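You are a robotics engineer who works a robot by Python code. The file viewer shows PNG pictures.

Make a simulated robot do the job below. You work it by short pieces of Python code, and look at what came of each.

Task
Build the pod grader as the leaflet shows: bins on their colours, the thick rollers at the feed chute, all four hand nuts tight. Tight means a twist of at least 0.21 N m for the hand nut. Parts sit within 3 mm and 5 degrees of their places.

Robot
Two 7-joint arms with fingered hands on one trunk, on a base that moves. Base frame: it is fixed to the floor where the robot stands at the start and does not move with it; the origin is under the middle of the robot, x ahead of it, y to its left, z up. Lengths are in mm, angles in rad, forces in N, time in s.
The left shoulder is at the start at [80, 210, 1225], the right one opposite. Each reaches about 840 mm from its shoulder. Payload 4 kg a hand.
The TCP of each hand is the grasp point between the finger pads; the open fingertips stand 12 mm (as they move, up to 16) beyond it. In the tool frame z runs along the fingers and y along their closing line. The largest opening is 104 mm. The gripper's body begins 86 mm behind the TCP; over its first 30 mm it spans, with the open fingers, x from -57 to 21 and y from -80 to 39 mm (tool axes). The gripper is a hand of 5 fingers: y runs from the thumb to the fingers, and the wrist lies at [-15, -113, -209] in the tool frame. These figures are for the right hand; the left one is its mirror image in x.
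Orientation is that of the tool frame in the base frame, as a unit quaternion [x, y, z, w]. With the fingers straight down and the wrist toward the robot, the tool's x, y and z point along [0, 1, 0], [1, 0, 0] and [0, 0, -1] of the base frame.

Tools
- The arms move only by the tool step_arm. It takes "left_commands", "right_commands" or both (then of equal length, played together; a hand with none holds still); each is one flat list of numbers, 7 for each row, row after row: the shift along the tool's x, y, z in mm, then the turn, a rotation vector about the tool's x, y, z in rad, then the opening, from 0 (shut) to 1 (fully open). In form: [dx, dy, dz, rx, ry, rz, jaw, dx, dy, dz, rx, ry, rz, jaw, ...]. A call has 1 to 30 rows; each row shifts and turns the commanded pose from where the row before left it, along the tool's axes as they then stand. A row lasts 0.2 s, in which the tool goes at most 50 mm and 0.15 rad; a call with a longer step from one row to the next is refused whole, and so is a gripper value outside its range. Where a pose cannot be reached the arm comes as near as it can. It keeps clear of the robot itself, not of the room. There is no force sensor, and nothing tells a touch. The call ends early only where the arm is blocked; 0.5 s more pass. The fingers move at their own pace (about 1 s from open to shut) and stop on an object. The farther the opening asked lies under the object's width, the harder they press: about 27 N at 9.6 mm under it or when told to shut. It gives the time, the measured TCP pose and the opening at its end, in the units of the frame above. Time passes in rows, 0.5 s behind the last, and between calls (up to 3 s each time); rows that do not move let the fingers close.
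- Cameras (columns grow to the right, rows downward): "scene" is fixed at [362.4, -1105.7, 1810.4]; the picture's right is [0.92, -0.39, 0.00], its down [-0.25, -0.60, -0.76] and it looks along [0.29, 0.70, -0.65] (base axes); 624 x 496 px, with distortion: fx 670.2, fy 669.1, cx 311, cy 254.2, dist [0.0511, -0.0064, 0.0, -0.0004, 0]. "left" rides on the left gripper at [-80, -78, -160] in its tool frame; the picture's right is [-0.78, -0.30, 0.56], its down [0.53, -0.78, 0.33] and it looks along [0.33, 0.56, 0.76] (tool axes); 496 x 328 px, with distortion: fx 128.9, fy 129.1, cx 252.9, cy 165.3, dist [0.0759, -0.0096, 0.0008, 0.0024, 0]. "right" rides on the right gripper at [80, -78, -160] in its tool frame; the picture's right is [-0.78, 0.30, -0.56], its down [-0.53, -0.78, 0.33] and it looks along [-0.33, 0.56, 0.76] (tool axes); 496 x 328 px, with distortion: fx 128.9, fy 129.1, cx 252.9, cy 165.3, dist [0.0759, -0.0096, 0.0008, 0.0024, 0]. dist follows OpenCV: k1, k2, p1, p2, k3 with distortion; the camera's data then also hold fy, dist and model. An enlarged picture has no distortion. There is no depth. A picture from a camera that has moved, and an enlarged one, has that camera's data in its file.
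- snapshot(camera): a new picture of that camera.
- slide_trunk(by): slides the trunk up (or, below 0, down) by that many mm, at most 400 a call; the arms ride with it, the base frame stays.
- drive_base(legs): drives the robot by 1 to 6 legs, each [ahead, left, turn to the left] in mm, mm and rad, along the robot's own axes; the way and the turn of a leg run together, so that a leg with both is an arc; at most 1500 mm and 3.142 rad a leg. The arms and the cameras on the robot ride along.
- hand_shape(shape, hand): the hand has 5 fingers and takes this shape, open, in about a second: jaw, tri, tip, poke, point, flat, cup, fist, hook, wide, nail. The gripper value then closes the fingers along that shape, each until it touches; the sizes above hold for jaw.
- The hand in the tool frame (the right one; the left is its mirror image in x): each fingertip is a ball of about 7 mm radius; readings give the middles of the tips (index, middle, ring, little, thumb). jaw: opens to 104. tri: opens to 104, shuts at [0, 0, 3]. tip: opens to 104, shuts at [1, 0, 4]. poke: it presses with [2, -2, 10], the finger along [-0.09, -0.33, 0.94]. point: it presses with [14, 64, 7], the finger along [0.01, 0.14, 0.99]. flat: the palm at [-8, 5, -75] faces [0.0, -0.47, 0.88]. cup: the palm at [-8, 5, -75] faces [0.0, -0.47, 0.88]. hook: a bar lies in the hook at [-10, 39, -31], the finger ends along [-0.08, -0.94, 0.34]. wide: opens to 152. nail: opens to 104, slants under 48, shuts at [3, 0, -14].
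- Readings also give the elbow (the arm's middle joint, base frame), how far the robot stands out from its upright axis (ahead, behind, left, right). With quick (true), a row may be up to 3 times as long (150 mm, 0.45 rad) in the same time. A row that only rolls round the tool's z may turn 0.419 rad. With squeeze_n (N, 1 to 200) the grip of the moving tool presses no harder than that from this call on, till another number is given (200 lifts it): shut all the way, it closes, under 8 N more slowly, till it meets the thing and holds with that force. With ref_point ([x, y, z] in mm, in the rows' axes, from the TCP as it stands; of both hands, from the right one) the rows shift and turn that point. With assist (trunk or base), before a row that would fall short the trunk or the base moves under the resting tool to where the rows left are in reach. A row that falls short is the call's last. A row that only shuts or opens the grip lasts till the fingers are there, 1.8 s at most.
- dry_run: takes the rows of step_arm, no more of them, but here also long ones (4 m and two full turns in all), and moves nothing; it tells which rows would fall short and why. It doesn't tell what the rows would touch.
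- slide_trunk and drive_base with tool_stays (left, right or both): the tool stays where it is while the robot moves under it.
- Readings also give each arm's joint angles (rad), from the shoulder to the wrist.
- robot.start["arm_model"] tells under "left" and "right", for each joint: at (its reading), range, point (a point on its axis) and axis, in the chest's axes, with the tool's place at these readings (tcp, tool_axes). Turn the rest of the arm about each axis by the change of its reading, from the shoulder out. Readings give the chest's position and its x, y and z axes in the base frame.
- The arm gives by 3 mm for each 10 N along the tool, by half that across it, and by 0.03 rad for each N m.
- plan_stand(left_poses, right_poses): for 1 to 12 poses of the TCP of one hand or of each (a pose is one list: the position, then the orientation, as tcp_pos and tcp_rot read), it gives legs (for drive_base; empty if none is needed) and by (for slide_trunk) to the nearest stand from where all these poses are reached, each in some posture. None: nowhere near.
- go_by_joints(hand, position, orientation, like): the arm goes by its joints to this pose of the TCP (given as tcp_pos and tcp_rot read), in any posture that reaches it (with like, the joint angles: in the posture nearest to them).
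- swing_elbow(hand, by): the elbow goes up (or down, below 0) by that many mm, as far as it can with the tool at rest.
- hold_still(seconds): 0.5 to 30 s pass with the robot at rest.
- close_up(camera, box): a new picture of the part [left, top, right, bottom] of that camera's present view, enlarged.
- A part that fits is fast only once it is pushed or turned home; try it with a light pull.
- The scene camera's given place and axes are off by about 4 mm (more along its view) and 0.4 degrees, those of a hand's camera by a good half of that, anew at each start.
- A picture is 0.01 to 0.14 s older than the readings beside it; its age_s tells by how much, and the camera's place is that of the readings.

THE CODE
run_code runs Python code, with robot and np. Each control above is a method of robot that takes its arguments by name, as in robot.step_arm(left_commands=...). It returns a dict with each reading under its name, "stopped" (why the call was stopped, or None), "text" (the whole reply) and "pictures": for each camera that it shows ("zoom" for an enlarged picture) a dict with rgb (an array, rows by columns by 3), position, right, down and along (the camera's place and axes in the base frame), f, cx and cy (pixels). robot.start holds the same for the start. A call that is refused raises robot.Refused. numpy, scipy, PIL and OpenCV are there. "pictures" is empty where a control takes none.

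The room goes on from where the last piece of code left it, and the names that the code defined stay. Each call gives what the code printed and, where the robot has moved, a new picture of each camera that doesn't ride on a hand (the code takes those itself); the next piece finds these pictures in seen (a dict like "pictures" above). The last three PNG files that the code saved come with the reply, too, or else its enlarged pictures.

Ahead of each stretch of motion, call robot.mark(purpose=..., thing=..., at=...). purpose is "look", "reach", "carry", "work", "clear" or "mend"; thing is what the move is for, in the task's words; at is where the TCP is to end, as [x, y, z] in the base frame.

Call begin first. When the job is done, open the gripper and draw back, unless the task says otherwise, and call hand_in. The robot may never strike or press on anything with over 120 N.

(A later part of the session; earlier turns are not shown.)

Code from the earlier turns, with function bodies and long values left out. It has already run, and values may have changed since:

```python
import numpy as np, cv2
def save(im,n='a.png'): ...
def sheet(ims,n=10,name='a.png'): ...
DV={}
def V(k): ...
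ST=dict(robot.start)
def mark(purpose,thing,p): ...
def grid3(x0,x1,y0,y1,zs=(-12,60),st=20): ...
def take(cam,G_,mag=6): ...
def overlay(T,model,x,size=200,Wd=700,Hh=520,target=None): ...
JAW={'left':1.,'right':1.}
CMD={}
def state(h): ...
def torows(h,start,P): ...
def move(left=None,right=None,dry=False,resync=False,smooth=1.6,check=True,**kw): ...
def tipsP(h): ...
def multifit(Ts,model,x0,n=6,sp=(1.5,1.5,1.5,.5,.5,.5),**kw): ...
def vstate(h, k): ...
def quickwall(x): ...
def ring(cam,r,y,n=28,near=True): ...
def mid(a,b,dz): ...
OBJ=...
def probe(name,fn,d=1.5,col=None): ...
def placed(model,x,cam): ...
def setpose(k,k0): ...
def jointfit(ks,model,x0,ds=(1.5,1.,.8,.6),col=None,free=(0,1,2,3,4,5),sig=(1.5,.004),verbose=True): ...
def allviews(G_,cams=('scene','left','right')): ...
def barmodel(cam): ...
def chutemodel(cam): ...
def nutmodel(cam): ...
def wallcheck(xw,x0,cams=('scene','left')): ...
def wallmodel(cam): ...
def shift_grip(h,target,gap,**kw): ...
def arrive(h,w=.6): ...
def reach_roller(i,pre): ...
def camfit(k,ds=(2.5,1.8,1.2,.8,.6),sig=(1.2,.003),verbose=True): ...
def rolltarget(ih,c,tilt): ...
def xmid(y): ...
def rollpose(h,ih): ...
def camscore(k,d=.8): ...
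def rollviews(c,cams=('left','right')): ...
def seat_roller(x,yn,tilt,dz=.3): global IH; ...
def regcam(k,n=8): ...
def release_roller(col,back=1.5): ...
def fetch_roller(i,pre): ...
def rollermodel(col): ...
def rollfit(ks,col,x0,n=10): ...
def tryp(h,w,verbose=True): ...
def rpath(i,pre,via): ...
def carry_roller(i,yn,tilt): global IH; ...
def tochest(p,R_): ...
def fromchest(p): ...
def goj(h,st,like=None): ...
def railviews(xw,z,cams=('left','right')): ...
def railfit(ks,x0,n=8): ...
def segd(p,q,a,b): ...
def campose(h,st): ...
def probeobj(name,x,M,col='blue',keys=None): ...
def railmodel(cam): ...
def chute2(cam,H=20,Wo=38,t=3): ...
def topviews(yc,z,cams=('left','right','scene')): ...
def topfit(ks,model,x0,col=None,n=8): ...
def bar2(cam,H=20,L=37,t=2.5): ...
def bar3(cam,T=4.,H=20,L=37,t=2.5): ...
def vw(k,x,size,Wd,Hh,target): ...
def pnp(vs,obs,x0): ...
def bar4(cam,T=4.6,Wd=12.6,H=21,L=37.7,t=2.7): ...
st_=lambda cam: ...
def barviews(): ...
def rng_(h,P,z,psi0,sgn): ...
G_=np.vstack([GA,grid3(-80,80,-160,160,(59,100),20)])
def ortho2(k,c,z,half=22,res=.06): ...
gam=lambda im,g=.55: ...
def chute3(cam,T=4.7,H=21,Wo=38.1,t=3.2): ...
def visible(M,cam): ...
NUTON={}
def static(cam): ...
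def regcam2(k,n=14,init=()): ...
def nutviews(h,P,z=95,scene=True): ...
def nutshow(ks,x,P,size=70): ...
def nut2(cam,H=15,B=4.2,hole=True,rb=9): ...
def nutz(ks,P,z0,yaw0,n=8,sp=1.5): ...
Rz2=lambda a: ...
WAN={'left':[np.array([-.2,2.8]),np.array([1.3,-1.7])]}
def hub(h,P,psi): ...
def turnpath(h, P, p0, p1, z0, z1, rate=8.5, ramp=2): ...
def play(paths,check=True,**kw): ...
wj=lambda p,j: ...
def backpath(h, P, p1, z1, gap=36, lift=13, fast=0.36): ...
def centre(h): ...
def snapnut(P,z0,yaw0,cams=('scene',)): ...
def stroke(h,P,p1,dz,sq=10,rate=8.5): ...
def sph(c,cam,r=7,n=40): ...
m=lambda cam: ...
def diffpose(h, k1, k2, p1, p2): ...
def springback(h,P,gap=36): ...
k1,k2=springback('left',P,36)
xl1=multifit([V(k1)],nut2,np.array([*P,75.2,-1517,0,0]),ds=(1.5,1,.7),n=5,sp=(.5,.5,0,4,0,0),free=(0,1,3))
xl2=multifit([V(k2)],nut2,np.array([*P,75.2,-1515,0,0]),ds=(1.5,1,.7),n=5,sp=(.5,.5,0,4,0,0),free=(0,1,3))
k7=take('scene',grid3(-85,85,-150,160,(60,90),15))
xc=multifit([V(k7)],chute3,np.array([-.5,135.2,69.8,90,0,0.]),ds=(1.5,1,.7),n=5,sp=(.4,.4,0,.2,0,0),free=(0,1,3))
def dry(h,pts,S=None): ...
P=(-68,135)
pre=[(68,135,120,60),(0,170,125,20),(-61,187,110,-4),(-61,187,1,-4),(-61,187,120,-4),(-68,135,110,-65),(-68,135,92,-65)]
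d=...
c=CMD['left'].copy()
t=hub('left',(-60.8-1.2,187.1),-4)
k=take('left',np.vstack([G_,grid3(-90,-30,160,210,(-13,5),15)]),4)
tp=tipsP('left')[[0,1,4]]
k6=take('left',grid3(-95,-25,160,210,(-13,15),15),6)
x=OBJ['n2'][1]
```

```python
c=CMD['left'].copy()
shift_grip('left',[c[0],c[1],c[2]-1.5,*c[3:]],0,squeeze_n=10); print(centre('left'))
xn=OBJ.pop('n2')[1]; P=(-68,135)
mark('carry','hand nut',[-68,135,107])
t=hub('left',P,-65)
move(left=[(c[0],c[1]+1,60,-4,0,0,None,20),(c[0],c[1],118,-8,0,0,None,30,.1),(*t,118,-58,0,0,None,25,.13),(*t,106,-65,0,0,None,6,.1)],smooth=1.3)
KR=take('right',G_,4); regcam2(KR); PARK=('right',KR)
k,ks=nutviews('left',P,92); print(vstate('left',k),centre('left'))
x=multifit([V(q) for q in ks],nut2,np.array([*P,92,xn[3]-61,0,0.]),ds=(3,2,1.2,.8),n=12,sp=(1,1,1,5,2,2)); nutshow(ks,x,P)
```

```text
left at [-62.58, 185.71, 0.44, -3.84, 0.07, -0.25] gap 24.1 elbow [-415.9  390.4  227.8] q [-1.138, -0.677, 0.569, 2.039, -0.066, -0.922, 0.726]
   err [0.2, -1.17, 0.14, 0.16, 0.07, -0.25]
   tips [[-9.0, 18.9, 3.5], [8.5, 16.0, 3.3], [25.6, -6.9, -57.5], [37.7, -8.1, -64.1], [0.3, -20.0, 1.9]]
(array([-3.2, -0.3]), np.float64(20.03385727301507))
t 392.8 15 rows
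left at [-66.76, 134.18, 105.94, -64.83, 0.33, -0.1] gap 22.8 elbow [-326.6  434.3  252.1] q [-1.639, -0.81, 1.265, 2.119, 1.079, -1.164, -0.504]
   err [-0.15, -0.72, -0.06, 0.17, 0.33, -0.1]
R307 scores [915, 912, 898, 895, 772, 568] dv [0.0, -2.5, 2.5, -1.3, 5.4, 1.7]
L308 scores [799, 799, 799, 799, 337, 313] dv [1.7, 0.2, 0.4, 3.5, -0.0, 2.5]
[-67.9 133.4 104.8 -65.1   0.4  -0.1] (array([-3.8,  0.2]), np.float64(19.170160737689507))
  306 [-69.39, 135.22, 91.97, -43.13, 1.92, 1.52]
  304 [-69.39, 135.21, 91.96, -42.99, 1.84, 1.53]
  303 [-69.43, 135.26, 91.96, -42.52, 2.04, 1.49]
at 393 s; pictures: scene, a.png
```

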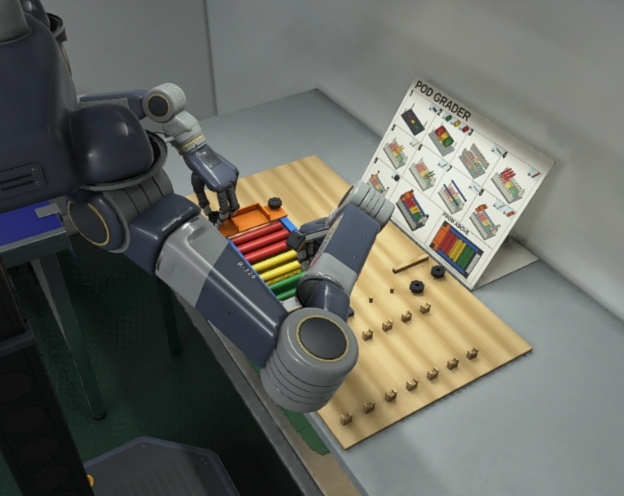

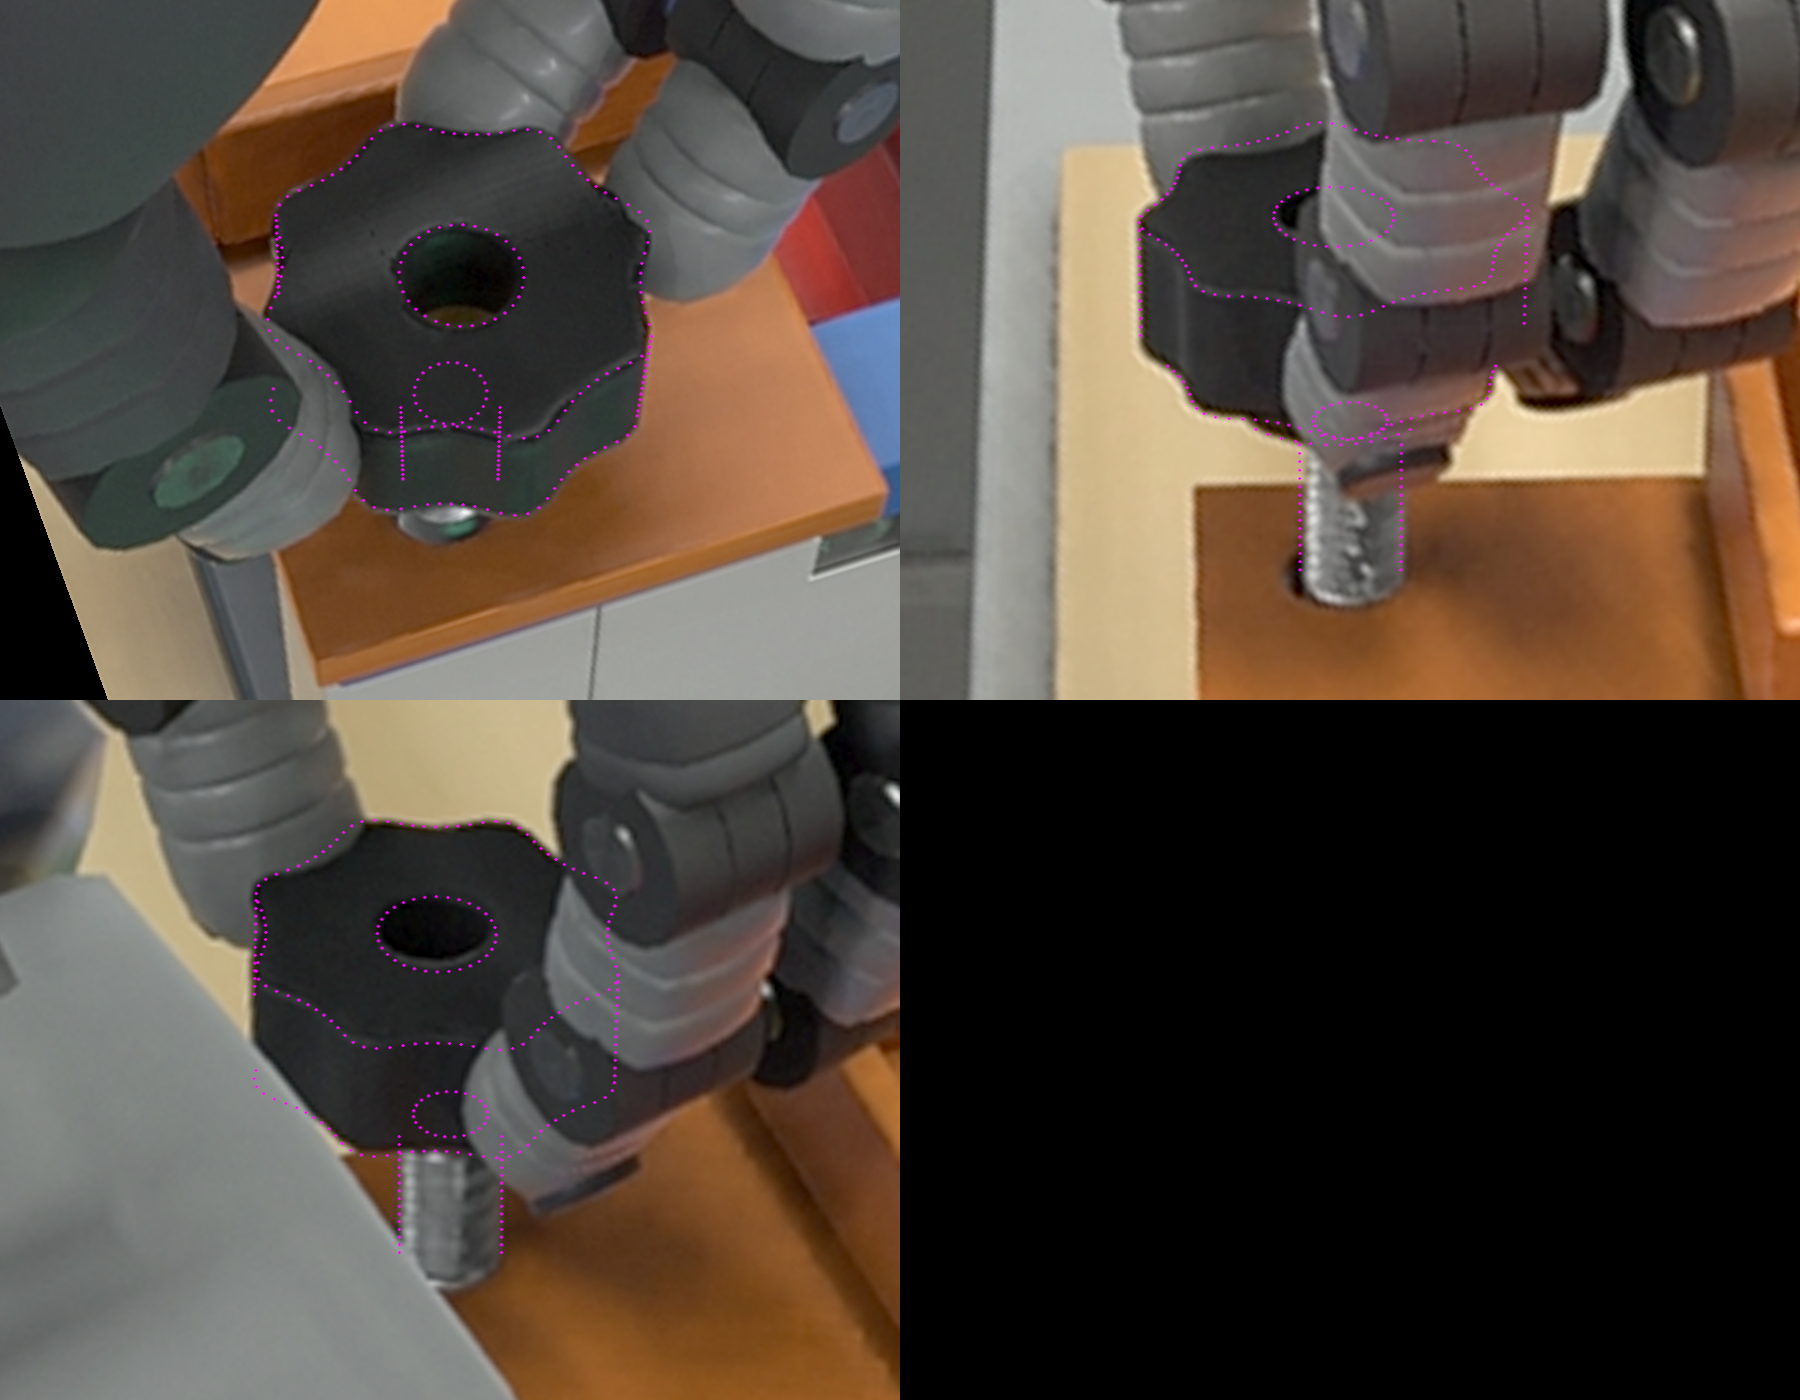

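```python
c=CMD['left'].copy()
move(left=[(c[0]+1.4,c[1]-.2,c[2]-1.5,c[3],0,0,None,2,.04),(c[0]+1.4,c[1]-.2,c[2]-13.2,c[3],0,0,None,3,.04)],smooth=.8)
k,ks=nutviews('left',P,81); print(vstate('left',k),centre('left'))
x=nutz(ks[1:],P,81,x[3]); nutshow(ks,x,P)
d=dry('left',[(*hub('left',P,a),92,a) for a in np.linspace(-65,-265,25)[1:]])
```

```text
t 394.3 6 rows
left at [-65.71, 133.72, 92.94, -64.69, 0.44, -0.13] gap 23.2 elbow [-326.8  433.1  248. ] q [-1.621, -0.796, 1.227, 2.093, 1.061, -1.133, -0.529]
   err [-0.5, -0.97, 0.14, 0.31, 0.44, -0.13]
L312 scores [813, 812, 811, 810, 418, 274] dv [0.8, 0.9, -0.8, 1.5, -1.1, 1.9]
[-66.4 134.6  93.  -64.8   0.5  -0. ] (array([-2.3, -0.5]), np.float64(18.798754373039927))
  142 [-68.0, 135.0, 79.69, -51.85, 0.0, 0.0]
  139 [-68.0, 135.0, 79.74, -52.81, 0.0, 0.0]
  136 [-68.0, 135.0, 79.8, -50.79, 0.0, 0.0]
24 every row is in reach | left fingertips at the last pose, as now bent (base frame): [[606.0, -19.0, 962.0], [590.0, -26.0, 961.0], [579.0, -48.0, 1031.0], [568.0, -53.0, 1035.0], [607.0, -57.0, 964.0]]
at 394 s; pictures: scene, a.png
```

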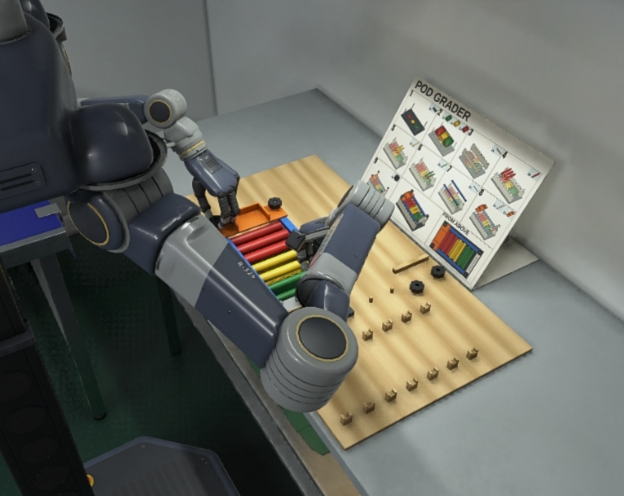

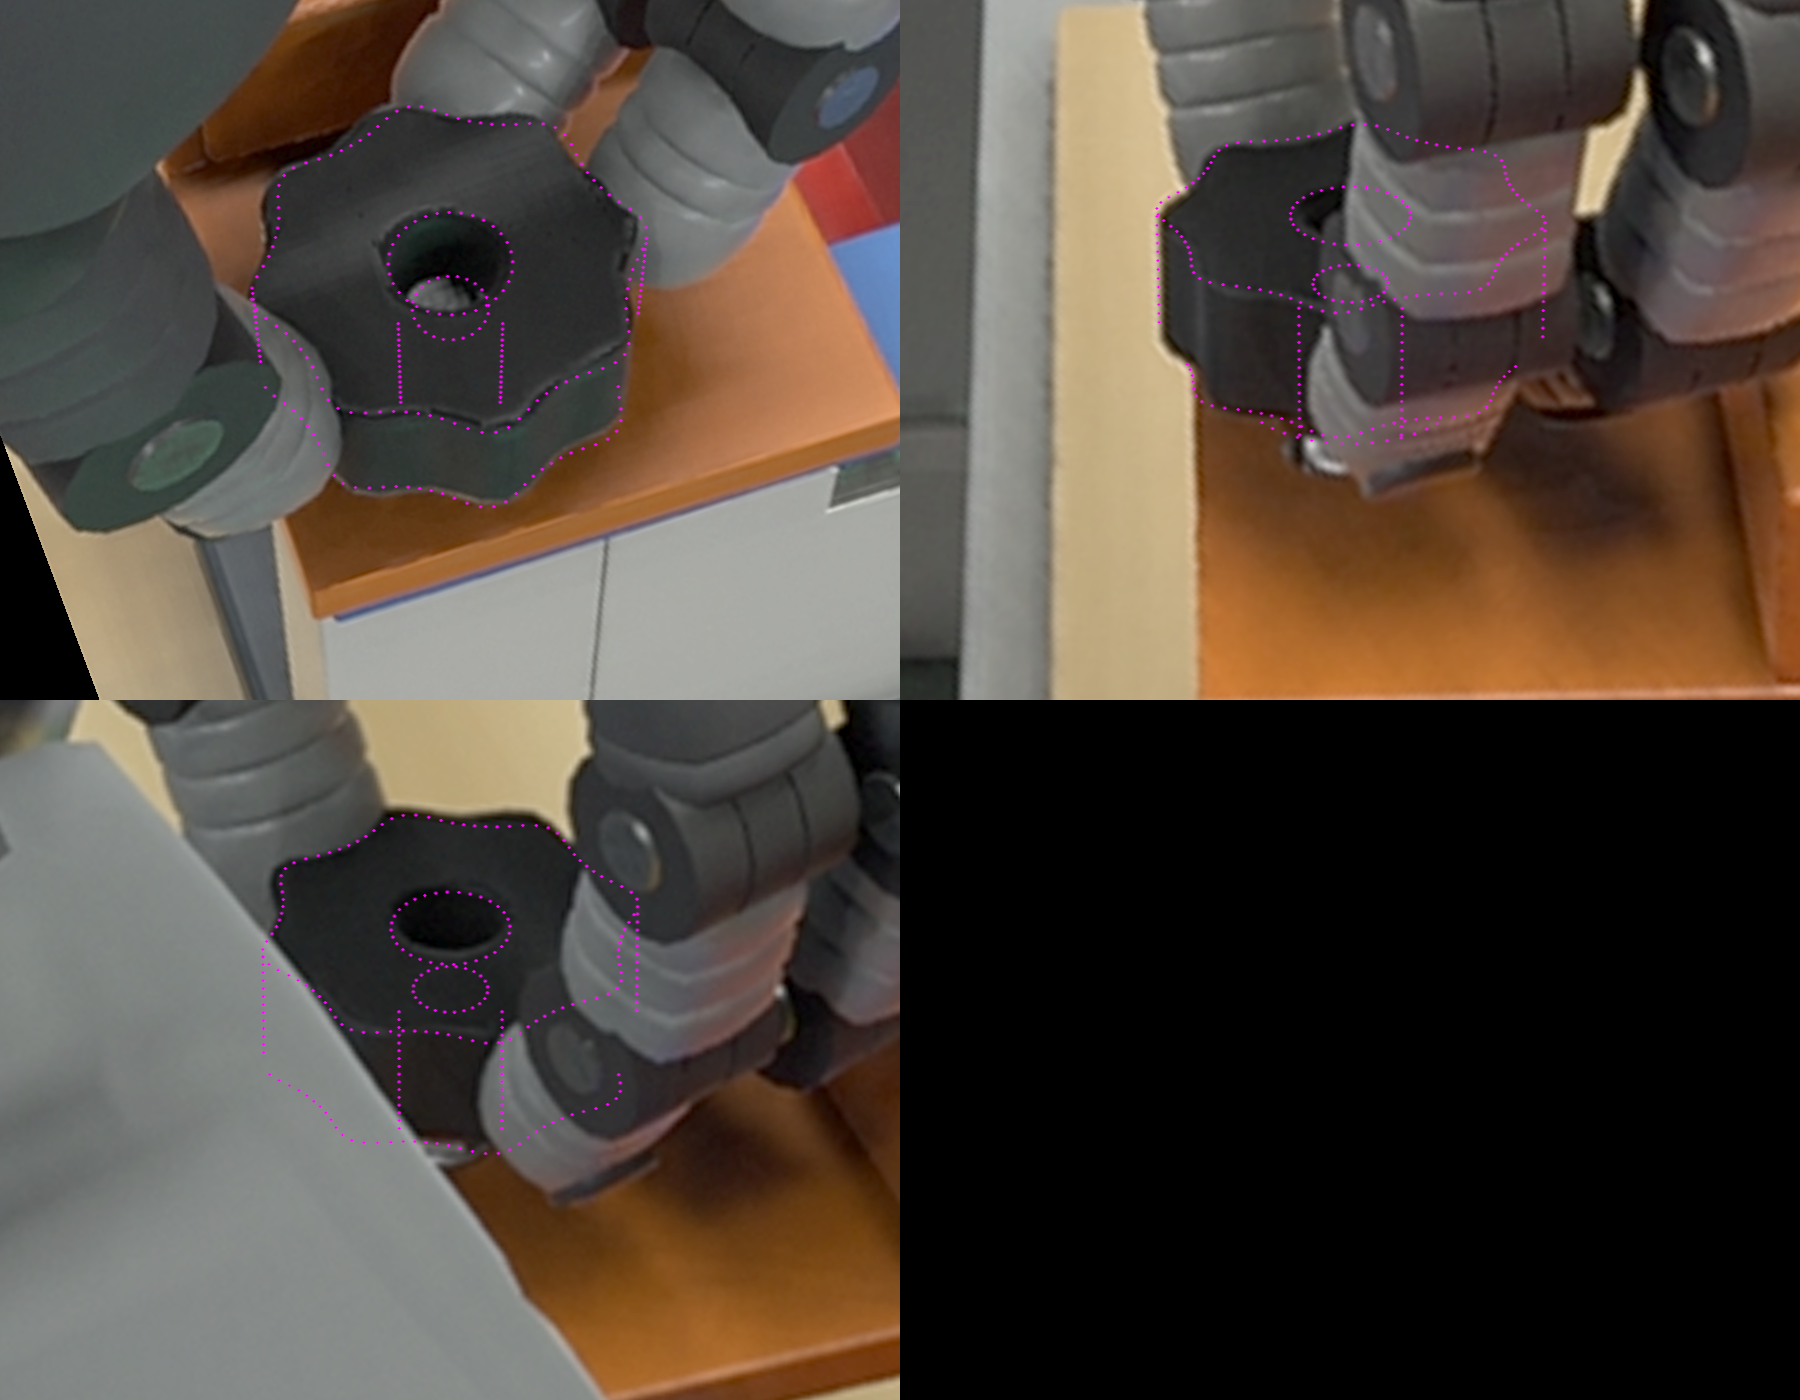

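```python
mark('work','hand nut',[-68,135,92])
def stroke(h,P,p1,dz,sq=10,rate=8.5,shut=True,keep=0.):
    s=CMD[h].copy(); pp=wj(turnpath(h,P,s[3],p1,s[2],s[2]+dz,rate),0)
    off=s[:2]-hub(h,P,s[3]); u=np.clip(np.abs(pp[:,3]-s[3])/90,0,1); pp[:,:2]+=off*(1-(1-keep)*u)[:,None]
    play({h:np.vstack([np.r_[s,0],pp]) if shut else pp},squeeze_n=sq); print('   centre',centre(h))
stroke('left',P,-255,-1.4,shut=False,keep=.4)
k,ks=nutviews('left',P,81); print(vstate('left',k))
x=nutz(ks[1:],P,79.4,x[3]-188); nutshow(ks,x,P)
```

```text
t 402.6 24 rows
left at [-69.89, 131.4, 92.84, 105.36, 0.14, 0.09] gap 21.6 elbow [-33.3 293.1 420.7] q [0.208, 1.426, -2.019, 1.714, 1.515, -1.778, -2.88]
   err [-1.55, 0.18, 1.44, 360.36, 0.14, 0.09]
   tips [[-9.1, 19.1, 3.5], [8.9, 16.0, 4.1], [-0.4, -17.8, 3.4]]
   centre (array([-2.9,  1.1]), np.float64(19.04717651921015))
L316 scores [563, 563, 562, 560, 377, 335, 335, 334, 334] dv [-0.0, -4.2, 0.8, -5.3, -8.1, -21.6]
[-69.8 134.6  93.9 106.6   0.6  -0.2]
  136 [-68.0, 135.0, 79.83, -234.33, 0.0, 0.0]
  136 [-68.0, 135.0, 79.61, -243.49, 0.0, 0.0]
  136 [-68.0, 135.0, 79.61, -243.41, 0.0, 0.0]
at 403 s; pictures: scene, a.png
```

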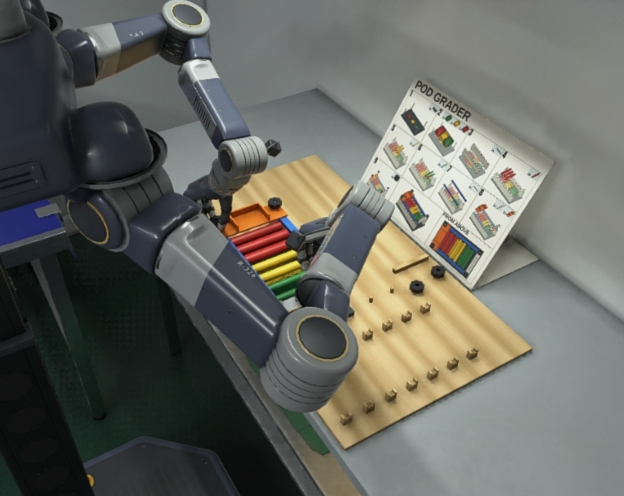

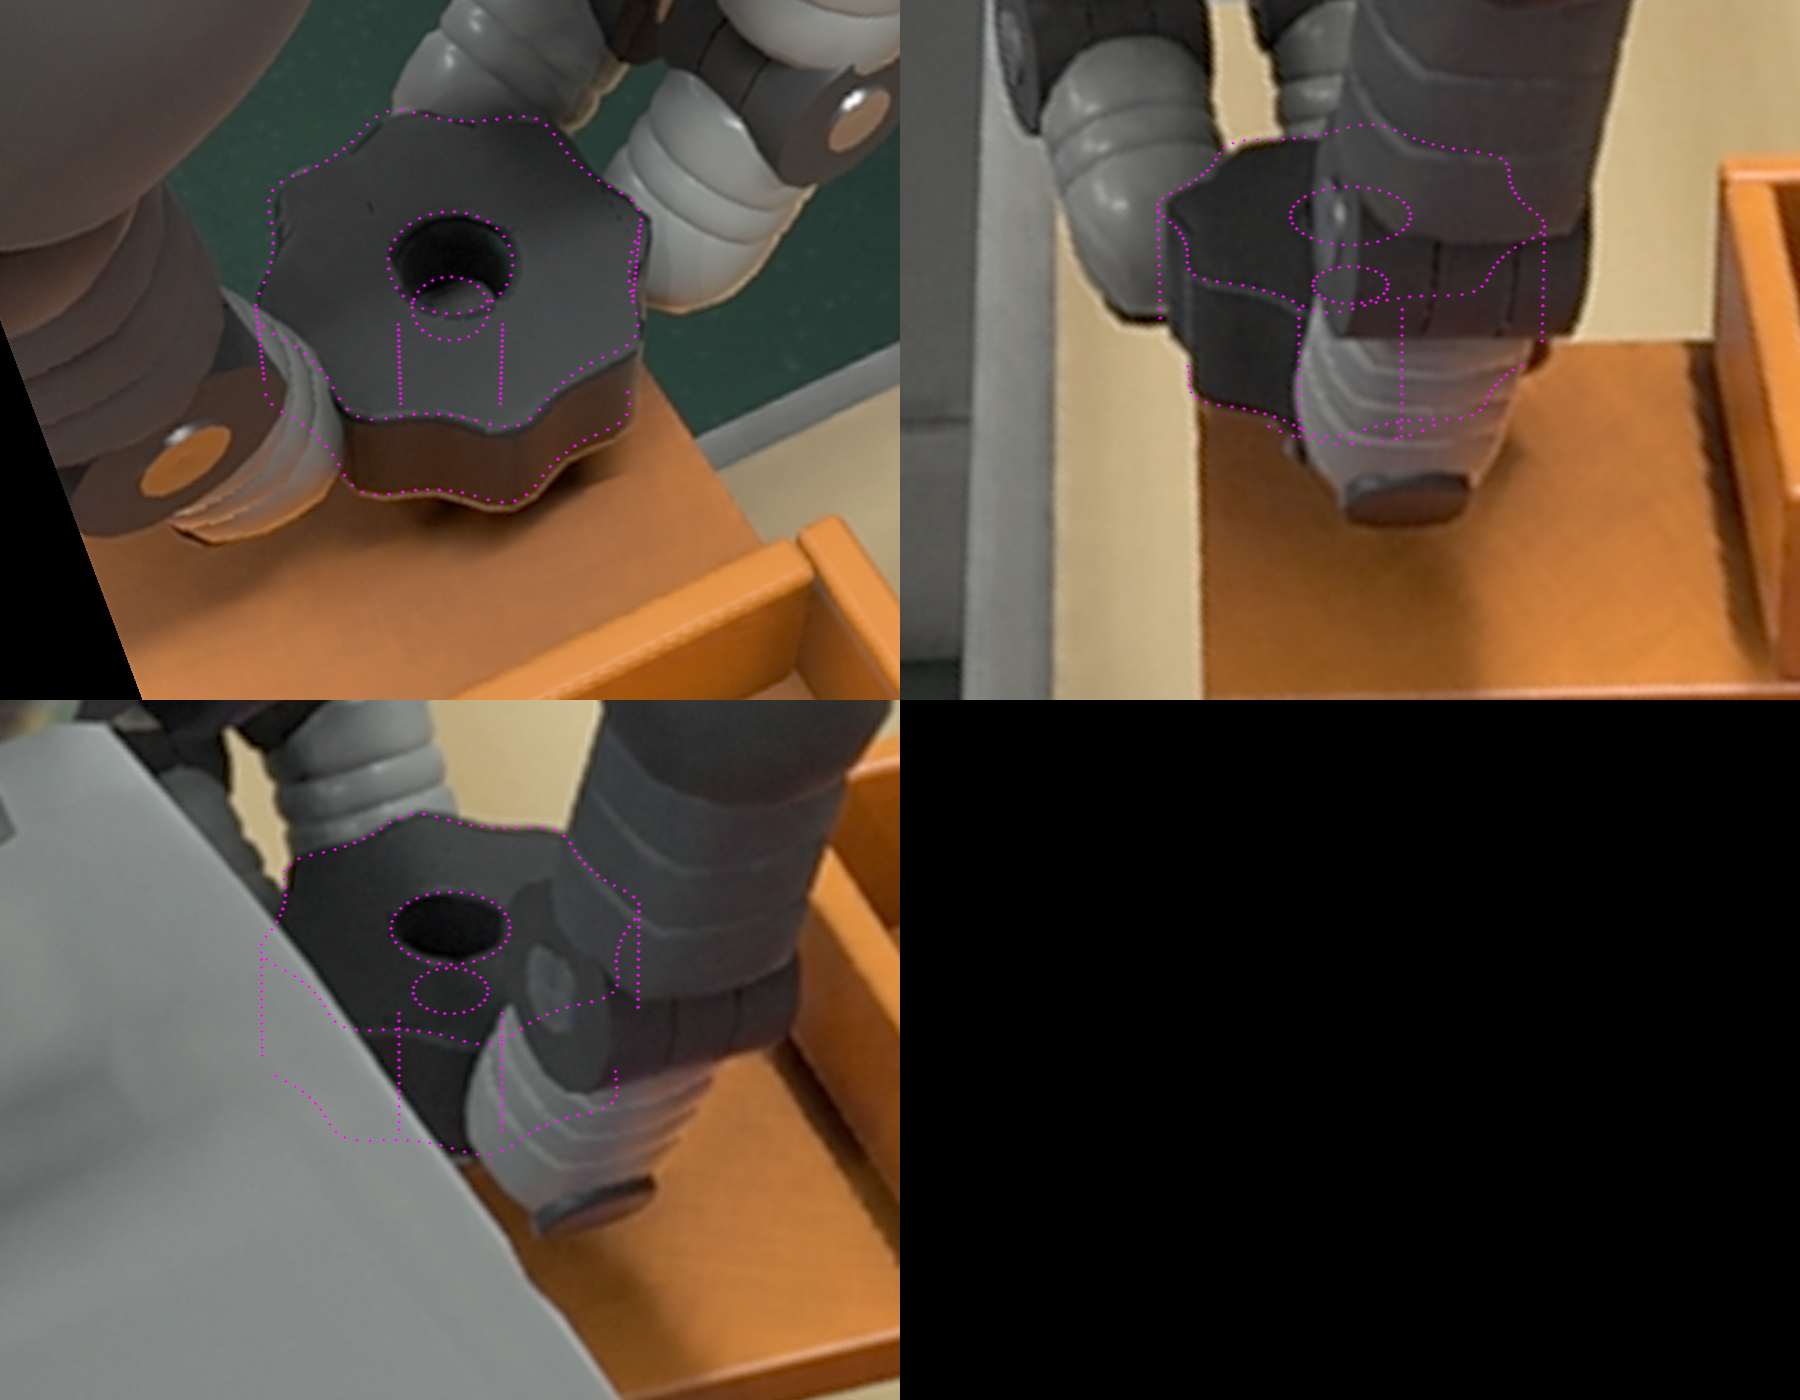

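```python
def anchor(h,w=.6):
    e=state(h)-CMD[h]; e[3]=(e[3]+180)%360-180; CMD[h]=CMD[h]+w*e; return e
def settle(h,P,z,tol=1.0):
    # after anchoring: one trimming row only if the hand is off by more than tol
    t=np.r_[hub(h,P,CMD[h][3]),z,CMD[h][3],0,0]
    if np.abs(t[:3]-CMD[h][:3]).max()>tol: play({h:np.array([np.r_[t,JAW[h]]])},check=False)
def ownnut(h,P,x0,show=True):
    k,ks=nutviews(h,P,x0[2]); vs_=vstate(h,k)
    x=multifit([V(q) for q in ks[1:]],nut2,np.array(x0,float),ds=(2,1.2,.8),n=6,sp=(0,0,.5,8,0,0),free=(2,3))
    xo=multifit([V(ks[0])],nut2,x,ds=(2,1.2,.8),n=5,sp=(.5,.5,0,8,0,0),free=(0,1,3))
    x[3]=x0[3]+(xo[3]-x0[3]+22.5)%45-22.5
    print('NUT z %.2f yaw %.1f'%(x[2],x[3]),'hand rel. nut',np.round(vs_[:2]-xo[:2],1),'z',round(vs_[2]-x[2],1))
    return x,ks
play({'left':backpath('left',P,-68,94,gap=34)})
anchor('left'); x,ks=ownnut('left',P,[*P,79.6,-236,0,0]); nutshow(ks,x,P)
```

```text
t 406.9 16 rows
left at [-68.57, 134.95, 93.74, -67.81, 0.19, -0.17] gap 34.8 elbow [-229.   498.3  410.4] q [1.19, 1.389, -2.142, 2.082, 1.278, -0.55, -0.269]
   err [-2.05, 0.1, -0.26, 0.19, 0.19, -0.17]
   tips [[-9.2, 23.8, 4.6], [9.4, 24.2, 4.2], [-0.8, -25.0, 2.7]]
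L320 scores [791, 790, 789, 789, 349, 277] dv [1.4, 1.0, -0.9, 0.4, -1.0, 1.3]
  154 [-68.0, 135.0, 79.67, -238.33, 0.0, 0.0]
  153 [-68.0, 135.0, 79.59, -235.79, 0.0, 0.0]
  152 [-68.0, 135.0, 79.69, -237.82, 0.0, 0.0]
  129 [-67.91, 135.28, 79.67, -238.62, 0.0, 0.0]
  127 [-67.9, 135.34, 79.67, -239.41, 0.0, 0.0]
  125 [-67.93, 135.35, 79.67, -239.69, 0.0, 0.0]
NUT z 79.67 yaw -238.6 hand rel. nut [-1.9  0.9] z 13.8
at 407 s; pictures: scene, a.png
```

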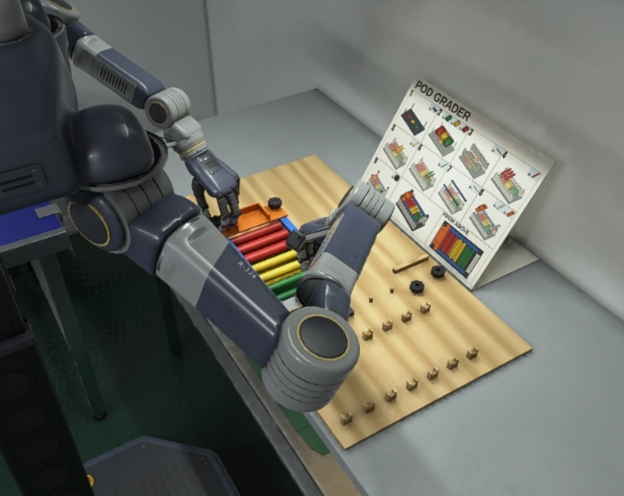

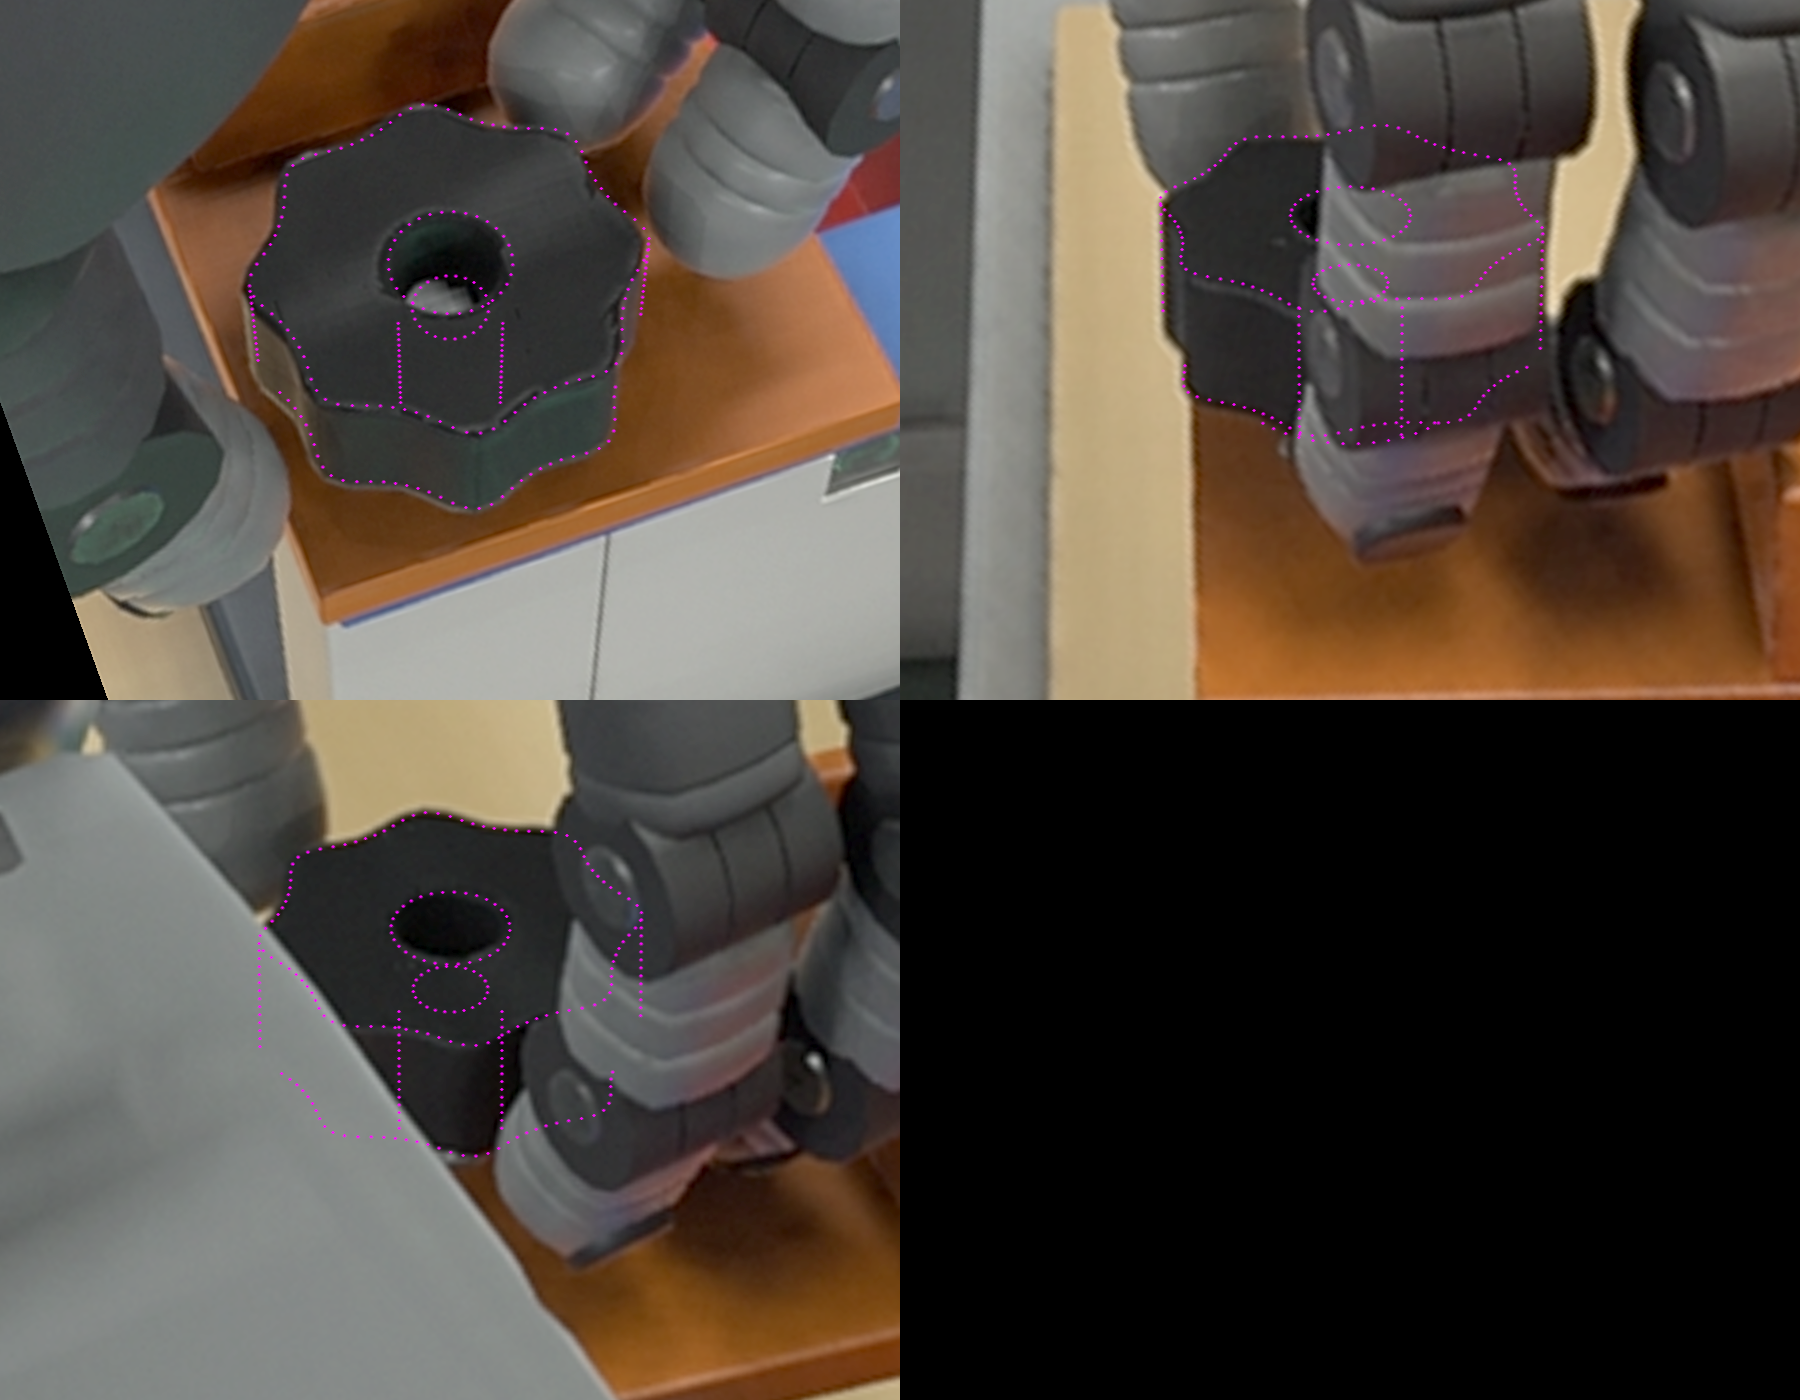

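```python
import io,contextlib
def quiet(f,*a,**k):
    b=io.StringIO()
    with contextlib.redirect_stdout(b): r=f(*a,**k)
    return r,b.getvalue()
def measure(h,P,x0,far=True):
    # fingers open: nut height and angle, and re-anchoring of my record of the commanded pose
    (k,ks),_=quiet(nutviews,h,P,x0[2]); vs_=vstate(h,k); x=np.array(x0,float)
    xo,_=quiet(multifit,[V(ks[0])],nut2,x,ds=(2,1.2,.8),n=7,sp=(.5,.5,0,10,0,0),free=(0,1,3))
    x[3]=x0[3]+(xo[3]-x0[3]+22.5)%45-22.5
    xf,_=quiet(multifit,[V(ks[i]) for i in FAR],nut2,x,ds=(1.5,1.,.7),n=5,sp=(0,0,.5,2,0,0),free=(2,3)); x[2]=xf[2]
    s=state(h); psi=CMD[h][3]; hb=hub(h,P,psi); rel=vs_[:2]-xo[:2]
    est=np.r_[hb+.6*rel+.4*(s[:2]-hb),(s[2]+vs_[2])/2]
    e=est-CMD[h][:3]; CMD[h][:3]+=.8*e; dpsi=(s[3]-psi+180)%360-180; CMD[h][3:]+=.6*np.r_[dpsi,s[4:]-CMD[h][4:]]
    print('NUT z %.2f yaw %.1f (far %.1f)'%(x[2],x[3],xf[3]),'hand rel. nut',np.round(rel,1),'z',round(est[2]-x[2],1),'drift',np.round(e,1))
    return x,ks
def stroke(h,P,p1,z0,dz,sq=10,rate=8.5,p0=None):
    s=CMD[h].copy(); p0=s[3] if p0 is None else p0; a=np.r_[hub(h,P,p0),z0,p0,0,0,0]
    pp=wj(turnpath(h,P,p0,p1,z0,z0+dz,rate),0); pre=[a] if np.abs(a[:6]-s).max()<.05 else [np.r_[a[:6],JAW[h]],a]
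    quiet(play,{h:np.vstack(pre+[pp])},squeeze_n=sq); e=state(h)-CMD[h]; e[3]=(e[3]+180)%360-180
    print('t',ST['time'],'stroke end: err',np.round(e,1),'centre',np.round(centre(h)[0],1),round(centre(h)[1],1),'thumb',ST[h+'_fingertips'][4],'q',np.round(ST[h+'_joint angles'],2)); return e
FAR=(1,2)
x,ks=measure('left',P,x); ims=[]
for i in range(5):
    e=stroke('left',P,-256,x[2]+14.2,-.65)
    if np.abs(e[:3]).max()>4 or centre('left')[1]<17: break
    z_=x[2]; quiet(play,{'left':backpath('left',P,-68,z_-.65+14.2,gap=34)})
    x,ks=measure('left',P,[*P,z_-.65,x[3]-184,0,0]); ims.append(gam(overlay(V(ks[0]),nut2,x,70,600,470,target=[*P,84]),.7))
    if abs(z_-x[2]-.65)>.45: break
sheet(ims,3)
```

```text
NUT z 79.56 yaw -237.8 (far -238.3) hand rel. nut [-1.9  0.9] z 14.0 drift [-0.7  0.5 -0.2]
t 412.7 stroke end: err [-1.   0.8 -0.6  0.1  0.4  0.4] centre [-2.1 -0.2] 18.9 thumb [0.6, -18.9, 3.3] q [ 0.2  1.5 -2.1  1.7  1.6 -1.7 -2.9]
NUT z 78.85 yaw -424.2 (far -427.7) hand rel. nut [-0.5 -3.4] z 14.3 drift [-0.2 -2.8  0.1]
t 422.6 stroke end: err [ 0.1  0.   0.7  0.3  0.3 -0.2] centre [-1.8  0.6] 19.2 thumb [1.1, -18.4, 3.1] q [ 0.2  1.5 -2.1  1.7  1.6 -1.7 -2.9]
NUT z 78.52 yaw -609.3 (far -609.9) hand rel. nut [-0.7  0.1] z 14.8 drift [-0.6 -0.2  1. ]
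t 432.7 stroke end: err [ 0.4  0.1  1.6 -0.   0.4  0.5] centre [-2.2  0.9] 19.0 thumb [0.0, -17.9, 1.6] q [ 0.1  1.5 -2.1  1.7  1.6 -1.7 -2.9]
NUT z 77.60 yaw -789.5 (far -785.8) hand rel. nut [ 0.2 -3.2] z 15.0 drift [ 0.1 -2.5  0.5]
t 442.9 stroke end: err [-0.4  0.4  0.3 -0.   0.1 -0.1] centre [-1.7  1. ] 18.7 thumb [0.6, -17.5, 3.1] q [ 0.2  1.5 -2.1  1.7  1.6 -1.7 -2.9]
NUT z 76.90 yaw -972.0 (far -969.2) hand rel. nut [-0.2  0.5] z 15.6 drift [0.  0.5 1.3]
t 453.1 stroke end: err [-0.3 -0.1  0.8 -0.   0.4  0.4] centre [-1.8  1.1] 19.2 thumb [1.1, -17.9, 2.3] q [ 0.1  1.5 -2.1  1.7  1.6 -1.7 -2.9]
NUT z 76.62 yaw -1152.9 (far -1151.6) hand rel. nut [-1.7 -2.5] z 13.3 drift [-1.5 -2.3 -0.6]
at 458 s; pictures: scene, a.png
```

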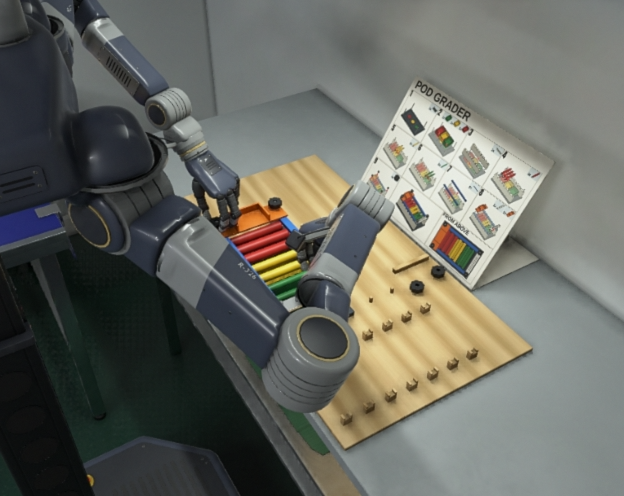

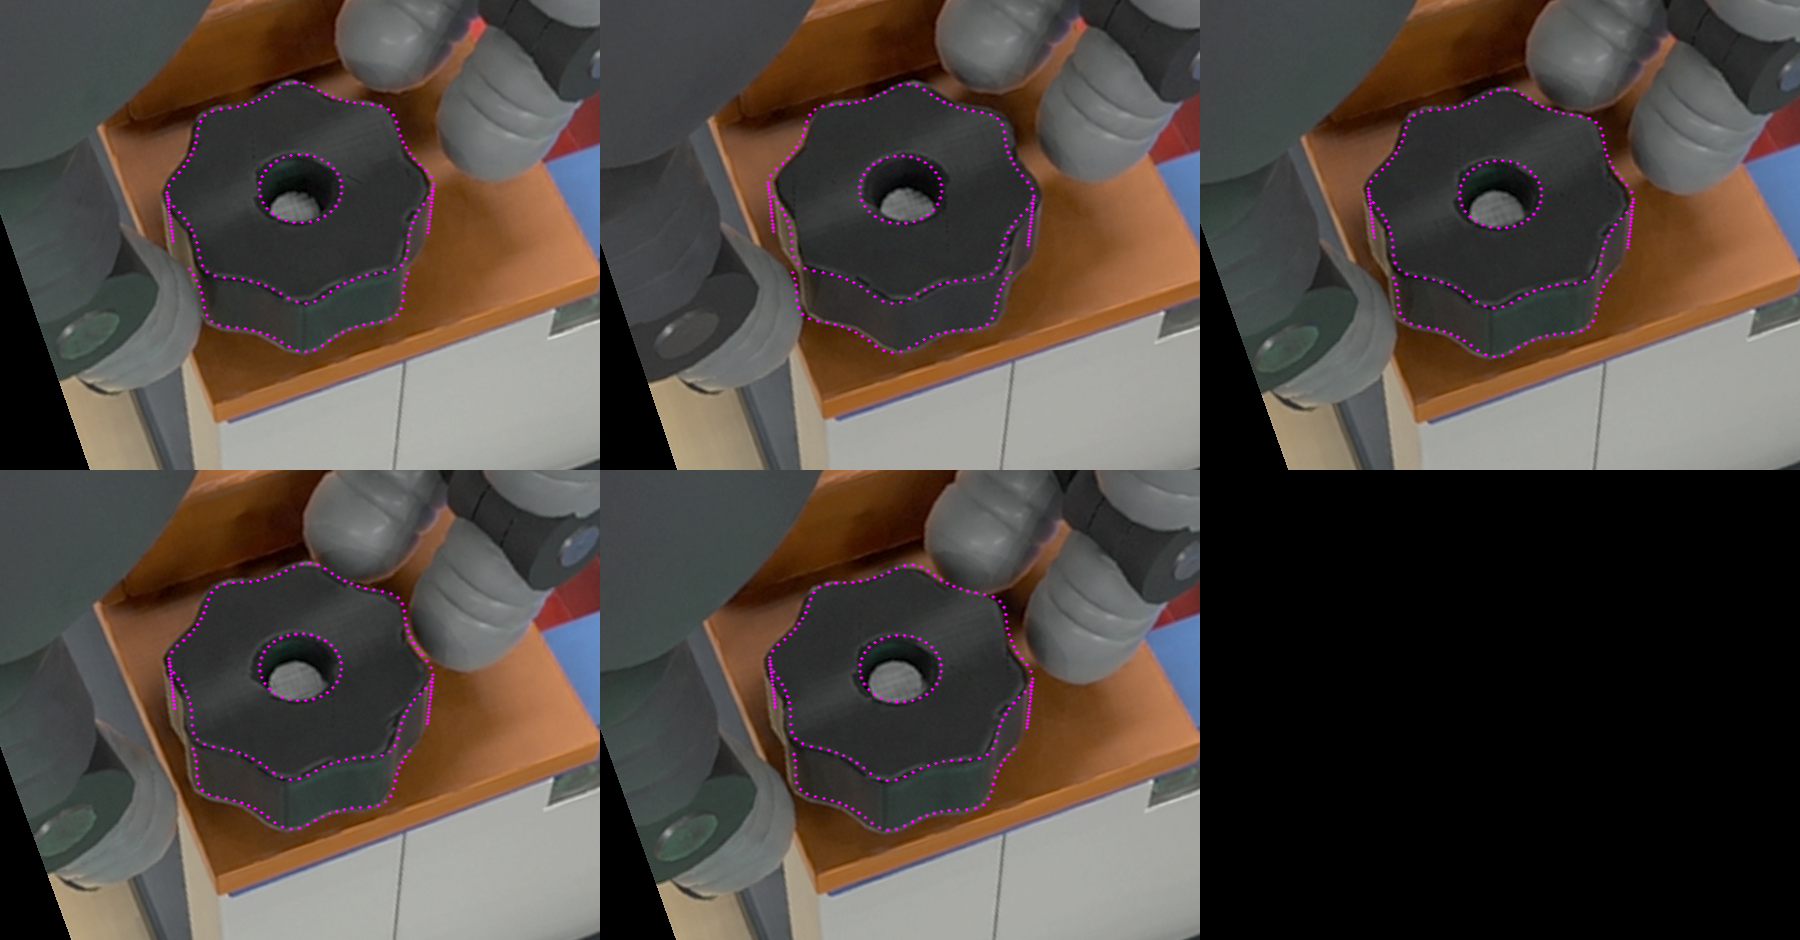

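```python
def nutyaw(h,P,z,yaw0):
    Gn=grid3(P[0]-25,P[0]+25,P[1]-25,P[1]+25,(z,z+15),10); k=take(h,Gn,6)
    if h in LASTOWN: DV[k]=LASTOWN[h].copy()
    xo,_=quiet(multifit,[V(k)],nut2,np.array([*P,z,yaw0,0,0.]),ds=(4,2.5,1.5,.8),n=10,sp=(1.5,1.5,0,12,0,0),free=(0,1,3))
    xo[3]=yaw0+(xo[3]-yaw0+22.5)%45-22.5; return xo,k
LASTOWN={}
def arcs(h,P,x,ends,sq=10):
    # x: nut pose before the grip; turn in arcs, stop when the nut lags
    p0=CMD[h][3]; y0=x[3]; z0=x[2]+14.0; lag=0; ims=[]; zc=z0; pc=p0
    for i,p1 in enumerate(ends):
        dz=(p1-pc)/360*1.25
        if i==0: e=stroke(h,P,p1,z0,dz,sq)
        else:
            quiet(play,{h:wj(turnpath(h,P,pc,p1,zc,zc+dz),0)}); e=state(h)-CMD[h]; e[3]=(e[3]+180)%360-180
        zc+=dz; xo,k=nutyaw(h,P,x[2]+zc-z0,y0+(p1-p0)+lag+5); l=xo[3]-(y0+p1-p0); pc=p1
        print('psi',p1,'lag %.1f'%l,'err',np.round(e[:4],1),'centre',np.round(centre(h)[0],1),'thumb',ST[h+'_fingertips'][4])
        ims.append(gam(overlay(V(k),nut2,xo,80,600,470),.7))
        stop=(l-lag>8 and i>0) or l>14 or np.abs(e[:2]).max()>3.2 or abs(ST[h+'_fingertips'][4][0])>3; lag=l
        if stop: break
    sheet(ims,3); return stop,np.r_[P,xo[2],xo[3],0,0]
e=stroke('left',P,-256,x[2]+14.0,-.65)
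z_=x[2]; quiet(play,{'left':backpath('left',P,-68,z_-.65+14.0,gap=34)})
x,ks=measure('left',P,[*P,z_-.65,x[3]-182,0,0])
stop,x2=arcs('left',P,x,(-115,-162,-209,-256)); print(stop,x2)
```

```text
t 464.2 stroke end: err [0.4 0.1 0.3 0.3 0.2 0.1] centre [-1.3  0.8] 18.3 thumb [0.2, -17.5, 1.5] q [ 0.2  1.5 -2.1  1.7  1.6 -1.7 -2.9]
NUT z 75.85 yaw -1331.1 (far -1330.6) hand rel. nut [ 0.6 -0.2] z 14.3 drift [ 0.4 -0.1  0.2]
t 471.3 stroke end: err [-0.9  0.9  1.  -0.1 -0.   0.1] centre [-1.3  0.2] 19.2 thumb [0.0, -18.9, 3.5] q [ 0.9  1.4 -2.   1.8  2.  -0.9 -1.4]
psi -115 lag 5.4 err [-0.9  0.9  1.  -0.1] centre [-1.3  0.2] thumb [0.0, -18.9, 3.5]
psi -162 lag 10.1 err [-0.6 -0.6  2.4 -0.1] centre [-2.6  0.1] thumb [0.9, -18.4, 2.6]
psi -209 lag 10.3 err [-1.2  0.6  1.8  0.1] centre [-4.   1.3] thumb [1.1, -16.8, 2.7]
psi -256 lag 11.1 err [-0.4  0.4  0.9 -0. ] centre [-4.   1.3] thumb [1.1, -16.8, 2.7]
False [  -68.    135.     75.2 -1508.      0.      0. ]
at 477 s; pictures: scene, a.png
```

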